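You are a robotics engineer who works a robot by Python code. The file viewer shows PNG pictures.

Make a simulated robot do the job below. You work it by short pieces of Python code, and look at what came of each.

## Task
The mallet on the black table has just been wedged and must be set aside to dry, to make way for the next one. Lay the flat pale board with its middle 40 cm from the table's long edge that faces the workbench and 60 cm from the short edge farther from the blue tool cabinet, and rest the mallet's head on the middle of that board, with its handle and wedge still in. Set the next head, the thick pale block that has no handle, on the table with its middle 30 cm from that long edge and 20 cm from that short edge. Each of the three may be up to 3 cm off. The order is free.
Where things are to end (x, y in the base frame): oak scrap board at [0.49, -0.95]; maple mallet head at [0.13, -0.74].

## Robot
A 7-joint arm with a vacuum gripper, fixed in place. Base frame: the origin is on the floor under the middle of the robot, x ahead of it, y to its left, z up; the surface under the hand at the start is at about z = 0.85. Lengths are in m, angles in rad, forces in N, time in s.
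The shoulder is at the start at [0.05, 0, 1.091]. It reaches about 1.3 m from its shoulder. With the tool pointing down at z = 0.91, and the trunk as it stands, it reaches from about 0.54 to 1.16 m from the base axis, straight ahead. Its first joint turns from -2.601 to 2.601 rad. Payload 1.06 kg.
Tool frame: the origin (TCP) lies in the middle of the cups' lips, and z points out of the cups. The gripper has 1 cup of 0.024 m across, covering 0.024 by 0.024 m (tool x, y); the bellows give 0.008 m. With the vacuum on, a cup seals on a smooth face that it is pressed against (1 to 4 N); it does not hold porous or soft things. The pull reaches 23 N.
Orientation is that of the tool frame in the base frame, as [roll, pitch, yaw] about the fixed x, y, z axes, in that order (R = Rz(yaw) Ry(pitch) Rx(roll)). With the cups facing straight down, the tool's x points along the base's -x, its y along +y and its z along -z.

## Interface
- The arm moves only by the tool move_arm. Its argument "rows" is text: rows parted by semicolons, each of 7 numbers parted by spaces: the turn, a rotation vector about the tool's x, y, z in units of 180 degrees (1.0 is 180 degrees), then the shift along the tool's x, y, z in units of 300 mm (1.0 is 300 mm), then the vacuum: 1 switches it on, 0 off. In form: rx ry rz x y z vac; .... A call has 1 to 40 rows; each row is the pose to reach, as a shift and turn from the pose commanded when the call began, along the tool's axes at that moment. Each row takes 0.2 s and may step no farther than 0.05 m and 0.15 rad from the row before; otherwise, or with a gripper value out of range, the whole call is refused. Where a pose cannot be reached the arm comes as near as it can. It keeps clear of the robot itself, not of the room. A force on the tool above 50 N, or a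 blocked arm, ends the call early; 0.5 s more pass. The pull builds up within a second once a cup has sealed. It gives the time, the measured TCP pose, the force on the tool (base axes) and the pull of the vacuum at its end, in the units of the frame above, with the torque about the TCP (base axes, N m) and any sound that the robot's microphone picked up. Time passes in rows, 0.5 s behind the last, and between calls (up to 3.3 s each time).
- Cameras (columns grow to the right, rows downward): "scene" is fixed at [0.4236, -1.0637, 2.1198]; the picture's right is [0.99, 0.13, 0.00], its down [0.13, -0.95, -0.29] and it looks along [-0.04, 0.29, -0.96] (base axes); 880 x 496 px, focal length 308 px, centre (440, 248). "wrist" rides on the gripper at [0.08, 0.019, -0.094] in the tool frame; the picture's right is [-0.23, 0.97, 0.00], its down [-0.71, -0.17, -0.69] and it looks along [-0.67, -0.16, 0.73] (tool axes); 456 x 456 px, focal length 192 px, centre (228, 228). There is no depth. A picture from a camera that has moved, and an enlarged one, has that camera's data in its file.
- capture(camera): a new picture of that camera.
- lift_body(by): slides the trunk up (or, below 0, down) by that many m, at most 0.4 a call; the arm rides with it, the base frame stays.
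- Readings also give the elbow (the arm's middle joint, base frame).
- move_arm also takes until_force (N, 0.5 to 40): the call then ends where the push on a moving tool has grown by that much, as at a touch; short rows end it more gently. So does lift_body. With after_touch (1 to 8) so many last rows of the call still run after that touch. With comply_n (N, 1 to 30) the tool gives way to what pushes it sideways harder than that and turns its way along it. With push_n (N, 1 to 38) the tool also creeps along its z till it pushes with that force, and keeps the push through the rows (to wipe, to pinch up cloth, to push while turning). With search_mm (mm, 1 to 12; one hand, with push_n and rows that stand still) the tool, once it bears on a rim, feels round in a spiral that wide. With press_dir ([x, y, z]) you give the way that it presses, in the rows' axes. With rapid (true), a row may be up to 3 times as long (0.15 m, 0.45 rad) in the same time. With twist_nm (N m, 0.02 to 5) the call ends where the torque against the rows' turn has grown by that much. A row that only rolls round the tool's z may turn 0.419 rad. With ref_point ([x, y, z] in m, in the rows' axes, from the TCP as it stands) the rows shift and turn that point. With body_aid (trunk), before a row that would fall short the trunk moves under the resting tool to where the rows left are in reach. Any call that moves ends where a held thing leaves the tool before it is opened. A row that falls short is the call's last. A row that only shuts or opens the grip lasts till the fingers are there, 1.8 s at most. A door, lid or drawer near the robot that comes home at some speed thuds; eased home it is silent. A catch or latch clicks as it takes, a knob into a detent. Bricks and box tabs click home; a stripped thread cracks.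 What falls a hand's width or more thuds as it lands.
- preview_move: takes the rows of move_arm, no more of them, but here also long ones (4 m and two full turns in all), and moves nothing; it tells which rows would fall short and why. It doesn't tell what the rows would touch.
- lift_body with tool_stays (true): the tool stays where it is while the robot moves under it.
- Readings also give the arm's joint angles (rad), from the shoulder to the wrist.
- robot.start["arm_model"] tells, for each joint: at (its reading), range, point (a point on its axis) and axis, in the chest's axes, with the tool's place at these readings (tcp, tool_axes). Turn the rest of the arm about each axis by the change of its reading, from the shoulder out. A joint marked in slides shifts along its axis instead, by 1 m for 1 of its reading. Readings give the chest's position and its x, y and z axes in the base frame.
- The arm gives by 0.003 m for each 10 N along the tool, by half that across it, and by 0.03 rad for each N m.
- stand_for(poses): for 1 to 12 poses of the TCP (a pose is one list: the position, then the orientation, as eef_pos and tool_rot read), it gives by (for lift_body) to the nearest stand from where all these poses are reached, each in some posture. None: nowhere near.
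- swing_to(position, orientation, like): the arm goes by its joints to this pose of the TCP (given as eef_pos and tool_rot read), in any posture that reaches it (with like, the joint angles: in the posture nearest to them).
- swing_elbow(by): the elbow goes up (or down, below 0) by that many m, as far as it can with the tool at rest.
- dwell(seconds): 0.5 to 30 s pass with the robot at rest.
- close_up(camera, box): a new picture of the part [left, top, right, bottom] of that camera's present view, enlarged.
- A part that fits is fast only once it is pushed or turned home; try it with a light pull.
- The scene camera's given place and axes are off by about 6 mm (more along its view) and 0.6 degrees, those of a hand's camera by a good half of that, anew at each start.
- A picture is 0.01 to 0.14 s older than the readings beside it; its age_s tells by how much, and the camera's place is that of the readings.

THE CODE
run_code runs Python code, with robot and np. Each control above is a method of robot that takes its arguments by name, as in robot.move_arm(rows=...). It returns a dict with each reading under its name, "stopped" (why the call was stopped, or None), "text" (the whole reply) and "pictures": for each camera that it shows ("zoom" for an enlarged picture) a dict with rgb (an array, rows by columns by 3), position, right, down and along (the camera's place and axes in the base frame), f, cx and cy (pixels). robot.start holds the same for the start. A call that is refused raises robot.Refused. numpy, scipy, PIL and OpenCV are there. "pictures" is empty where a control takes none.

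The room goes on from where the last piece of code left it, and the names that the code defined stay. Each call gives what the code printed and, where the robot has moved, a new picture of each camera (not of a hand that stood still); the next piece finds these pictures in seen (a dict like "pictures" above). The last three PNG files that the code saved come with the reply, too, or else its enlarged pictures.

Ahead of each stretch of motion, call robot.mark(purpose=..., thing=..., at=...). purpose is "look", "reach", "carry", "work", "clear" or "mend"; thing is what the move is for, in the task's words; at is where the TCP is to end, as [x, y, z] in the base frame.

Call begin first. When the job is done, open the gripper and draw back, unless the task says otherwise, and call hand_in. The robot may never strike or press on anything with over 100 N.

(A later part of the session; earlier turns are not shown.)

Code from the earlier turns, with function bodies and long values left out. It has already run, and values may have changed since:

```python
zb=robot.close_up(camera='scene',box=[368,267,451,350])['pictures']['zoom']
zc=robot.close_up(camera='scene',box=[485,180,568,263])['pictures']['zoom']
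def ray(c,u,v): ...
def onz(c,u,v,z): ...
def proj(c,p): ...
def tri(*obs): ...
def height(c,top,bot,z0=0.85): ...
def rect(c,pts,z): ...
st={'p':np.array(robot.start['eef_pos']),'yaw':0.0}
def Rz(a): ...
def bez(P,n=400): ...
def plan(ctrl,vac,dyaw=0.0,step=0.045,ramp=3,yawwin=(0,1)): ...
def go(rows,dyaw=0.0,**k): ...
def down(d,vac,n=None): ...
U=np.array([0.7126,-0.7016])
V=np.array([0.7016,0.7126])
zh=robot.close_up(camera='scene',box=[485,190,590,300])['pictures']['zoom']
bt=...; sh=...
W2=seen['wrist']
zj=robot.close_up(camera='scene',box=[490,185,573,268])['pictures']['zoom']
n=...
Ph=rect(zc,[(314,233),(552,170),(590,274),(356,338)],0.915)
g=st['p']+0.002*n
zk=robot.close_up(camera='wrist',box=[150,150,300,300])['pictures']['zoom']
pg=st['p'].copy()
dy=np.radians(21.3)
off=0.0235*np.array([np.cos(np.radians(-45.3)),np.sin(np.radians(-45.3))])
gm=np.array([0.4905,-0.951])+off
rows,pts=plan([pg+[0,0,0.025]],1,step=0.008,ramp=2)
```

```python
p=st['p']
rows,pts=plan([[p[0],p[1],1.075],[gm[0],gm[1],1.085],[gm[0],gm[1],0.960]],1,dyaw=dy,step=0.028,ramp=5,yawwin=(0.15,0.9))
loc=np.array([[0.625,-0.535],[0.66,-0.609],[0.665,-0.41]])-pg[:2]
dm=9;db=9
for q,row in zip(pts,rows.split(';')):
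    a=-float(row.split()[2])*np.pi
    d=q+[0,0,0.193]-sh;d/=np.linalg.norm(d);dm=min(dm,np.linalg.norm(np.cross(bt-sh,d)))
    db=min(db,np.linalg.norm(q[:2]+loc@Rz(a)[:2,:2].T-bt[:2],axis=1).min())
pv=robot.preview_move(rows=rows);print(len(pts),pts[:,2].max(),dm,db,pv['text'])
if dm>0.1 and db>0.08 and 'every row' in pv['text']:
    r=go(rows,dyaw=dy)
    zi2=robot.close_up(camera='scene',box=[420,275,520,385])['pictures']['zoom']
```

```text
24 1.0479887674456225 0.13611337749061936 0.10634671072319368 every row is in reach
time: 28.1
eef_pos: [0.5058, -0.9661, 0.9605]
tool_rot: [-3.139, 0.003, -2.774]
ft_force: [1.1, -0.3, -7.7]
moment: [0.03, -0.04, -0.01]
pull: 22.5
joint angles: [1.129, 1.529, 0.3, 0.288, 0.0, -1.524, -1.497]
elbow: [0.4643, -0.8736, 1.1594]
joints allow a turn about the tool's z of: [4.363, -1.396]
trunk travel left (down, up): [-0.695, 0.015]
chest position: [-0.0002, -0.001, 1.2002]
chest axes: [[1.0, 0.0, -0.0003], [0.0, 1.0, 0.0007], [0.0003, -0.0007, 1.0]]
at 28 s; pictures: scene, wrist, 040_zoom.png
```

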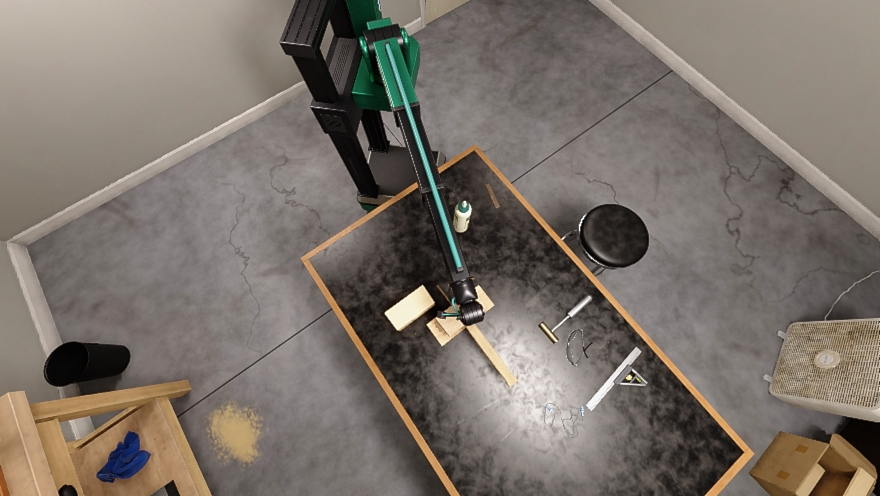

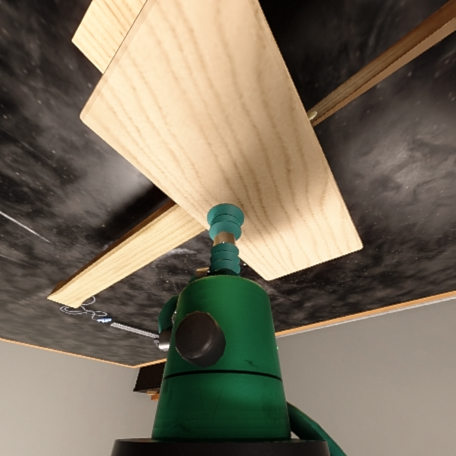

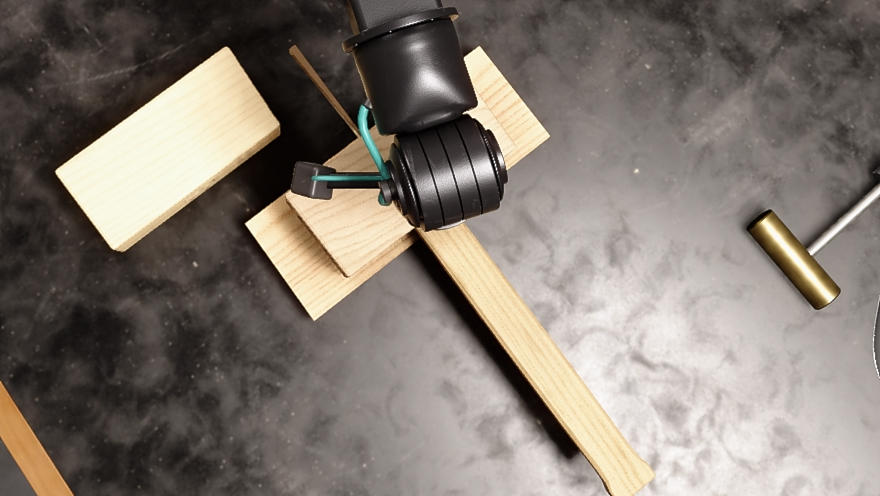

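```python
r=go(down(0.024,1,n=8),until_force=7.5)
print(onz(zi2,293,48,0.94))
Pk=rect(zb,[(291,275),(519,108),(590,213),(368,379)],0.915)
```

```text
time: 30.1
eef_pos: [0.5048, -0.968, 0.9459]
tool_rot: [-3.141, 0.001, -2.774]
ft_force: [0.0, 1.0, -5.6]
moment: [0.03, 0.01, -0.01]
pull: 22.4
joint angles: [1.131, 1.515, 0.302, 0.288, 0.0, -1.513, -1.497]
elbow: [0.4626, -0.8792, 1.1445]
joints allow a turn about the tool's z of: [4.363, -1.396]
trunk travel left (down, up): [-0.695, 0.015]
chest position: [-0.0003, -0.0007, 1.2002]
chest axes: [[1.0, 0.0, -0.0002], [0.0, 1.0, 0.0005], [0.0002, -0.0005, 1.0]]
stopped in row 8: the force on the tool changed by as much as was asked; the commanded pose now lies on the row's line, as far along as the tool got
[ 0.3857 -0.8579  0.94  ]
[[ 0.198  -0.9858  0.915 ]
 [ 0.3271 -0.8591  0.915 ]
 [ 0.3831 -0.9209  0.915 ]
 [ 0.2584 -1.0429  0.915 ]] centre [ 0.2917 -0.9522  0.915 ]
   0.1809 44.5
   0.0834 -47.8
   0.1745 -135.6
   0.0831 136.6
at 30 s; pictures: scene, wrist
```

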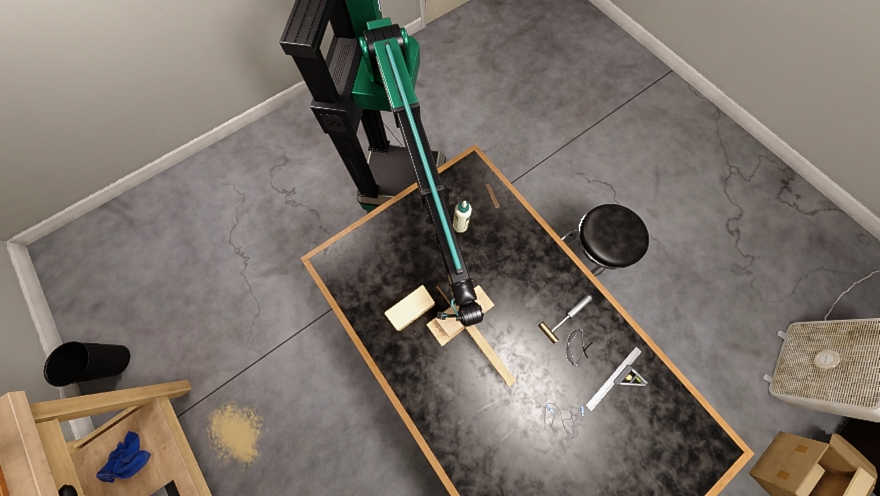

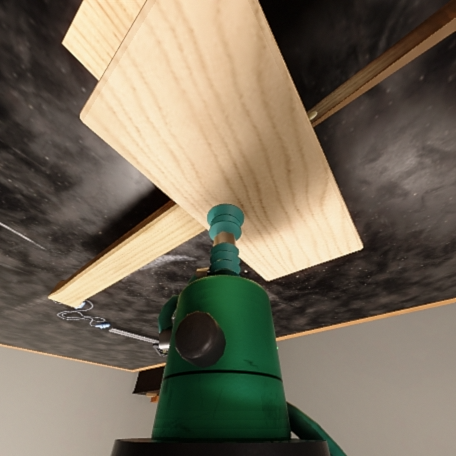

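```python
robot.mark(purpose='clear',thing='mallet',at=[float(x) for x in st['p']])
r=go('0 0 0 0 0 0 0')
if r['pull']<2:
    p=st['p'];g=[0.291,-0.9535]
    rows,pts=plan([[p[0],p[1],1.03],[*g,1.04],[*g,0.928]],0,step=0.04)
    print(pts)
    robot.mark(purpose='reach',thing='next head, the thick pale block',at=[*g,0.916])
    r=go(rows)
    zi3=robot.close_up(camera='scene',box=[410,275,520,395])['pictures']['zoom']
```

```text
time: 31.6
eef_pos: [0.5056, -0.9692, 0.9455]
tool_rot: [-3.141, 0.001, -2.774]
ft_force: [-0.1, 0.7, -0.2]
mean force: [0.09, -0.28, -0.78]
moment: [0.01, 0.0, 0.02]
pull: 0.0
joint angles: [1.131, 1.515, 0.302, 0.29, 0.0, -1.513, -1.497]
elbow: [0.4629, -0.8805, 1.1447]
joints allow a turn about the tool's z of: [4.363, -1.396]
trunk travel left (down, up): [-0.695, 0.015]
chest position: [-0.0005, -0.0004, 1.2003]
chest axes: [[1.0, 0.0, 0.0], [0.0, 1.0, 0.0002], [0.0, -0.0002, 1.0]]
[[ 0.5047 -0.9691  0.955 ]
 [ 0.4929 -0.9683  0.9779]
 [ 0.464  -0.9662  0.9982]
 [ 0.4287 -0.9636  1.0083]
 [ 0.392  -0.9609  1.0102]
 [ 0.3558 -0.9582  1.0042]
 [ 0.3227 -0.9558  0.9886]
 [ 0.2991 -0.9541  0.9623]
 [ 0.2915 -0.9535  0.9375]
 [ 0.291  -0.9535  0.928 ]]
time: 34.1
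eef_pos: [0.2911, -0.952, 0.926]
tool_rot: [-3.141, 0.001, -2.774]
ft_force: [0.2, 0.2, -0.1]
moment: [0.0, -0.02, -0.01]
pull: 0.0
joint angles: [1.323, 1.489, 0.258, 0.246, 0.0, -1.487, -1.689]
elbow: [0.2666, -0.8554, 1.1263]
joints allow a turn about the tool's z of: [4.712, -1.222]
trunk travel left (down, up): [-0.695, 0.015]
chest position: [0.0001, -0.0, 1.1996]
chest axes: [[1.0, 0.0, 0.0001], [0.0, 1.0, 0.0], [-0.0001, 0.0, 1.0]]
at 34 s; pictures: scene, wrist, 046_zoom.png
```

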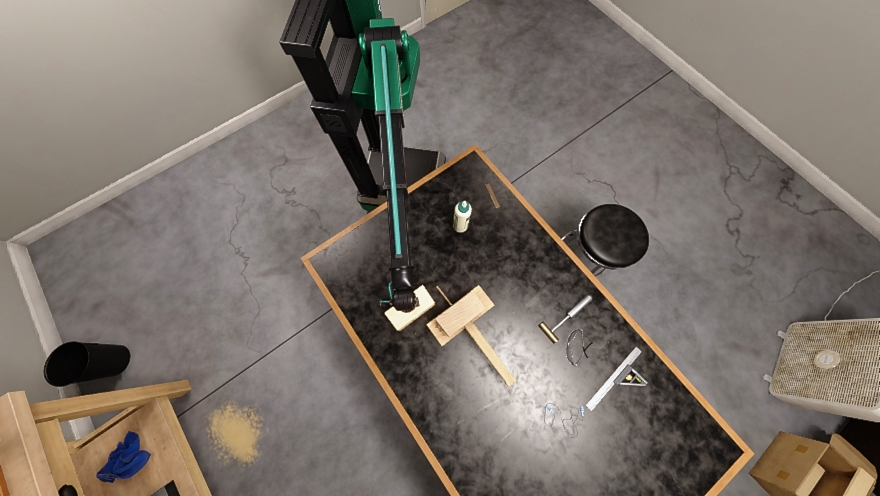

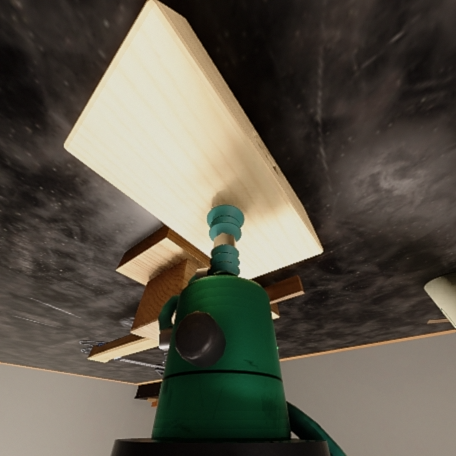

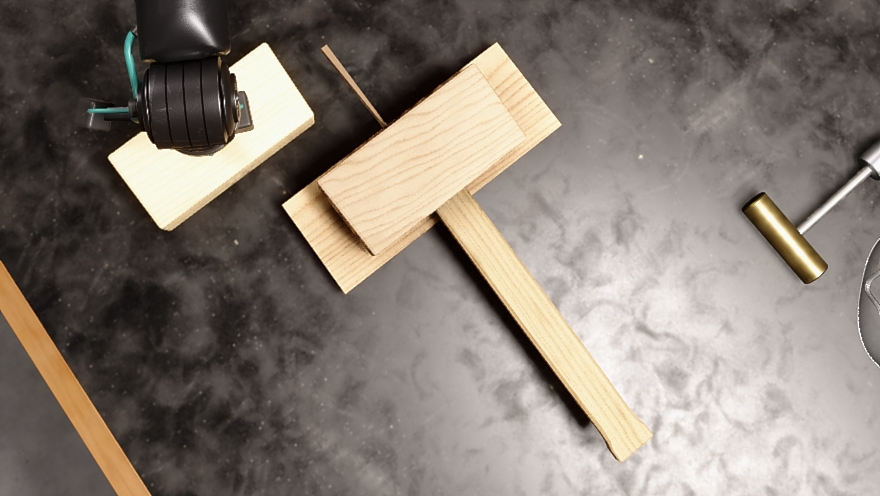

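```python
r=go(down(0.025,1),until_force=3.0)
if r['pull']>20:
    p=st['p'].copy();zk0=p[2];g=[0.133,-0.738]
    rows,pts=plan([[p[0],p[1],0.985],[*g,0.995],[*g,zk0+0.012]],1,step=0.032,ramp=4)
    pv=robot.preview_move(rows=rows);print(pv['text'])
    robot.mark(purpose='carry',thing='next head, the thick pale block',at=[*g,float(zk0)])
    r=go(rows)
    if r['pull']>20 and r['stopped'] is None:
        r=go(down(0.027,1,n=9),until_force=6.5)
```

```text
time: 35.3
eef_pos: [0.2916, -0.9513, 0.9172]
tool_rot: [-3.141, 0.001, -2.774]
ft_force: [0.2, -0.4, 0.5]
moment: [0.03, 0.03, 0.03]
pull: 22.8
joint angles: [1.323, 1.48, 0.258, 0.246, 0.0, -1.478, -1.689]
elbow: [0.2655, -0.8556, 1.121]
joints allow a turn about the tool's z of: [4.712, -1.222]
trunk travel left (down, up): [-0.695, 0.015]
chest position: [0.0003, -0.0002, 1.1995]
chest axes: [[1.0, 0.0001, -0.0001], [-0.0001, 1.0, 0.0003], [0.0001, -0.0003, 1.0]]
stopped in row 4: the force on the tool changed by as much as was asked; the commanded pose now lies on the row's line, as far along as the tool got
every row is in reach
time: 38.3
eef_pos: [0.1341, -0.7391, 0.9307]
tool_rot: [-3.141, 0.0, -2.774]
ft_force: [-0.5, 0.5, -6.0]
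moment: [0.05, 0.04, 0.0]
pull: 23.0
joint angles: [1.457, 1.47, 0.14, 0.127, 0.0, -1.468, -1.826]
elbow: [0.1231, -0.6409, 1.1349]
joints allow a turn about the tool's z of: [4.712, -1.047]
trunk travel left (down, up): [-0.695, 0.015]
chest position: [0.0003, -0.0004, 1.1995]
chest axes: [[1.0, 0.0, -0.0001], [0.0, 1.0, 0.0005], [0.0001, -0.0005, 1.0]]
time: 40.1
eef_pos: [0.1334, -0.7383, 0.9169]
tool_rot: [-3.14, 0.0, -2.774]
ft_force: [-0.1, 0.3, -5.2]
moment: [0.0, 0.0, 0.04]
pull: 22.9
joint angles: [1.459, 1.45, 0.14, 0.129, 0.0, -1.45, -1.827]
elbow: [0.121, -0.6358, 1.1223]
joints allow a turn about the tool's z of: [4.712, -1.047]
trunk travel left (down, up): [-0.695, 0.015]
chest position: [0.0002, -0.0002, 1.1995]
chest axes: [[1.0, 0.0, 0.0], [0.0, 1.0, 0.0003], [0.0, -0.0003, 1.0]]
stopped in row 7: the force on the tool changed by as much as was asked; the commanded pose now lies on the row's line, as far along as the tool got
at 40 s; pictures: scene, wrist
```

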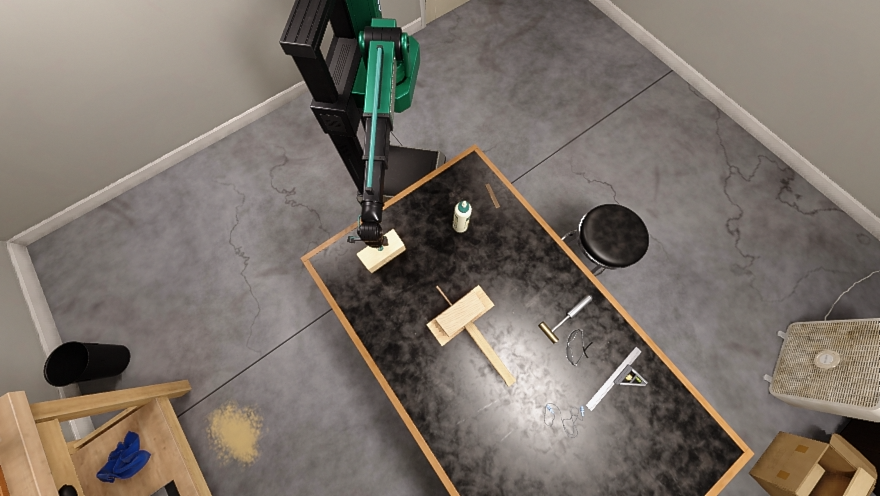

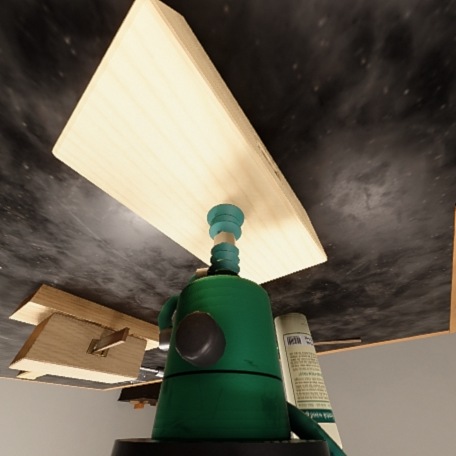

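```python
p=st['p'].copy()
robot.mark(purpose='clear',thing='next head, the thick pale block',at=[float(p[0]),float(p[1]),1.08])
r=go('0 0 0 0 0 0 0')
if r['pull']<2:
    rows,pts=plan([[p[0],p[1],1.08]],0)
    r=go(rows)
f1=robot.close_up(camera='scene',box=[295,210,425,295])['pictures']['zoom']
f2=robot.close_up(camera='scene',box=[420,275,503,358])['pictures']['zoom']
```

```text
time: 40.9
eef_pos: [0.1334, -0.7383, 0.9169]
tool_rot: [-3.14, 0.0, -2.774]
ft_force: [0.1, -0.6, 0.3]
mean force: [-0.05, 0.05, -1.37]
moment: [0.01, 0.0, -0.04]
pull: 0.1
joint angles: [1.459, 1.45, 0.14, 0.129, 0.0, -1.45, -1.827]
elbow: [0.121, -0.6358, 1.1223]
joints allow a turn about the tool's z of: [4.712, -1.047]
trunk travel left (down, up): [-0.695, 0.015]
chest position: [0.0001, 0.0001, 1.1996]
chest axes: [[1.0, 0.0, 0.0001], [0.0, 1.0, 0.0], [-0.0001, 0.0, 1.0]]
time: 42.6
eef_pos: [0.1315, -0.7373, 1.0824]
tool_rot: [-3.141, 0.0, -2.774]
ft_force: [-0.1, 0.0, -0.3]
moment: [0.0, 0.01, 0.02]
pull: 0.1
joint angles: [1.461, 1.672, 0.138, 0.127, 0.0, -1.67, -1.827]
elbow: [0.12, -0.638, 1.2656]
joints allow a turn about the tool's z of: [4.712, -1.047]
trunk travel left (down, up): [-0.695, 0.015]
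chest position: [0.0001, -0.0, 1.1995]
chest axes: [[1.0, 0.0, 0.0001], [0.0, 1.0, 0.0001], [-0.0001, -0.0001, 1.0]]
at 43 s; pictures: scene, wrist, 055_zoom.png, 056_zoom.png
```

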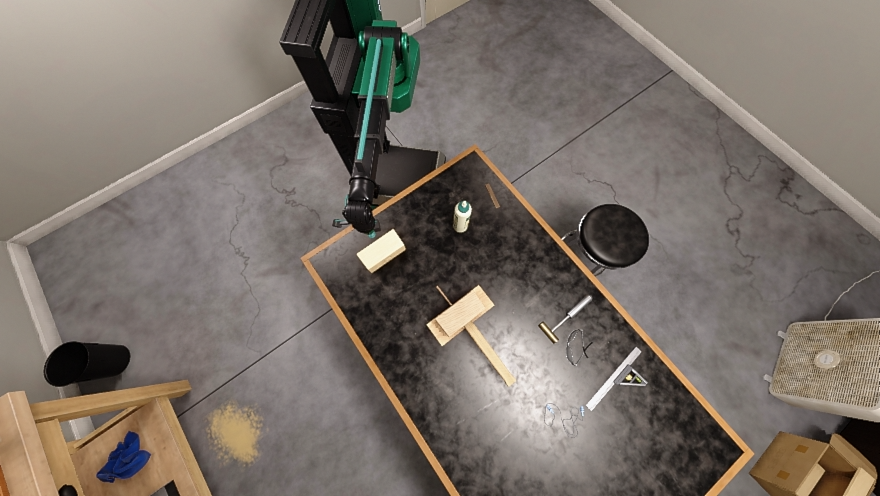

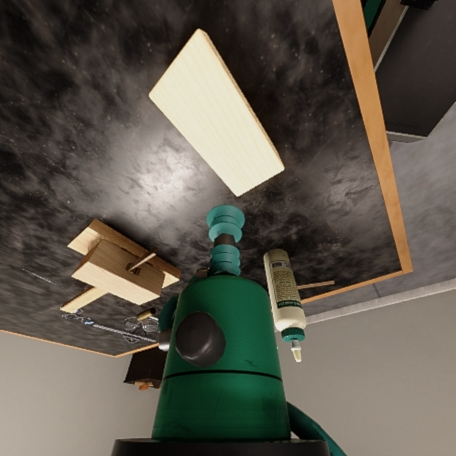

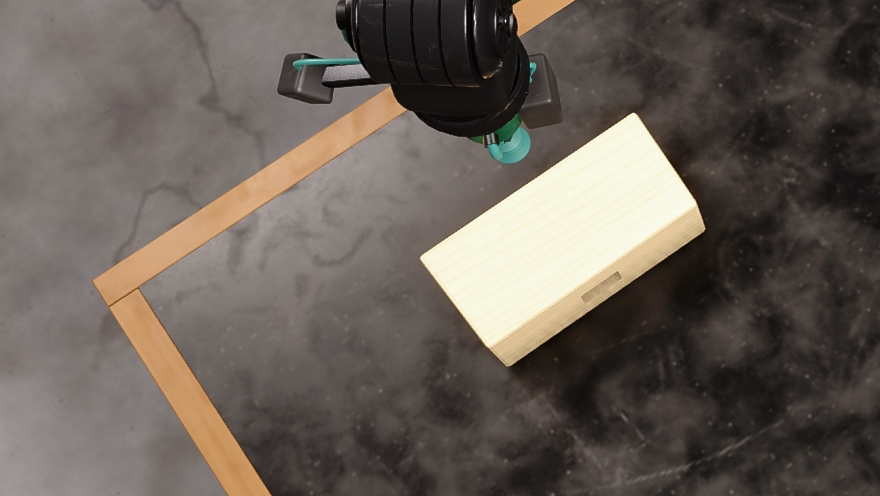

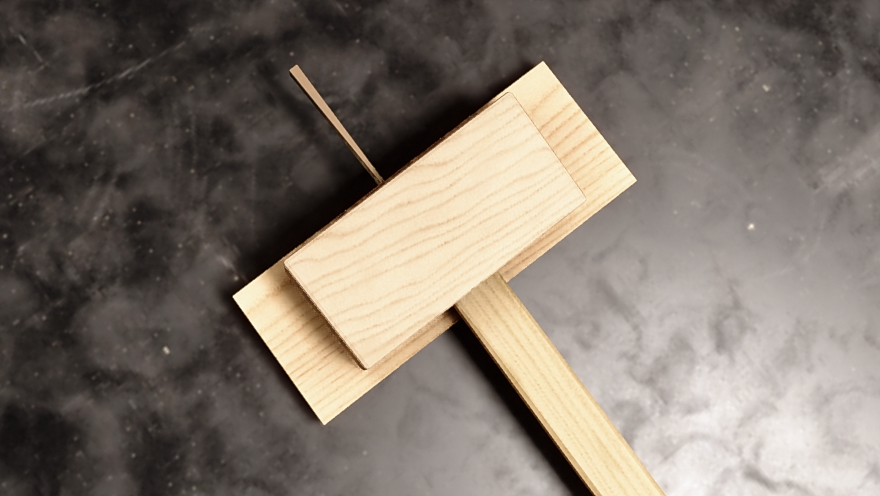

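```python
O2=onz(f1,93,281,0.85)[:2]
for nme,c,pp,z in [('block',f1,[(420,259),(635,112),(697,204),(489,348)],0.916),('board',f2,[(233,297),(543,61),(637,181),(324,425)],0.88),('mallet head',f2,[(284,263),(510,91),(587,199),(365,369)],0.946)]:
    m=np.mean([onz(c,*q,z) for q in pp],0)[:2]; print(nme,m,'from long edge',round((m-O2)@V,3),'from short edge',round((m-O2)@U,3))
print('wedge tip to head middle now',np.linalg.norm(onz(f2,293,67,0.925)[:2]-m),'before',np.linalg.norm(onz(zc,366,98,0.895)[:2]-Ph.mean(0)[:2]))
```

```text
block [ 0.1354 -0.7367] from long edge 0.292 from short edge 0.201
board [ 0.4917 -0.9501] from long edge 0.389 from short edge 0.605
mallet head [ 0.4881 -0.9505] from long edge 0.387 from short edge 0.602
wedge tip to head middle now 0.1397055415002017 before 0.13859870605459246
at 43 s; pictures: none, as the robot has not moved
```

Request:
hand_in()

```text
Handed in.
```

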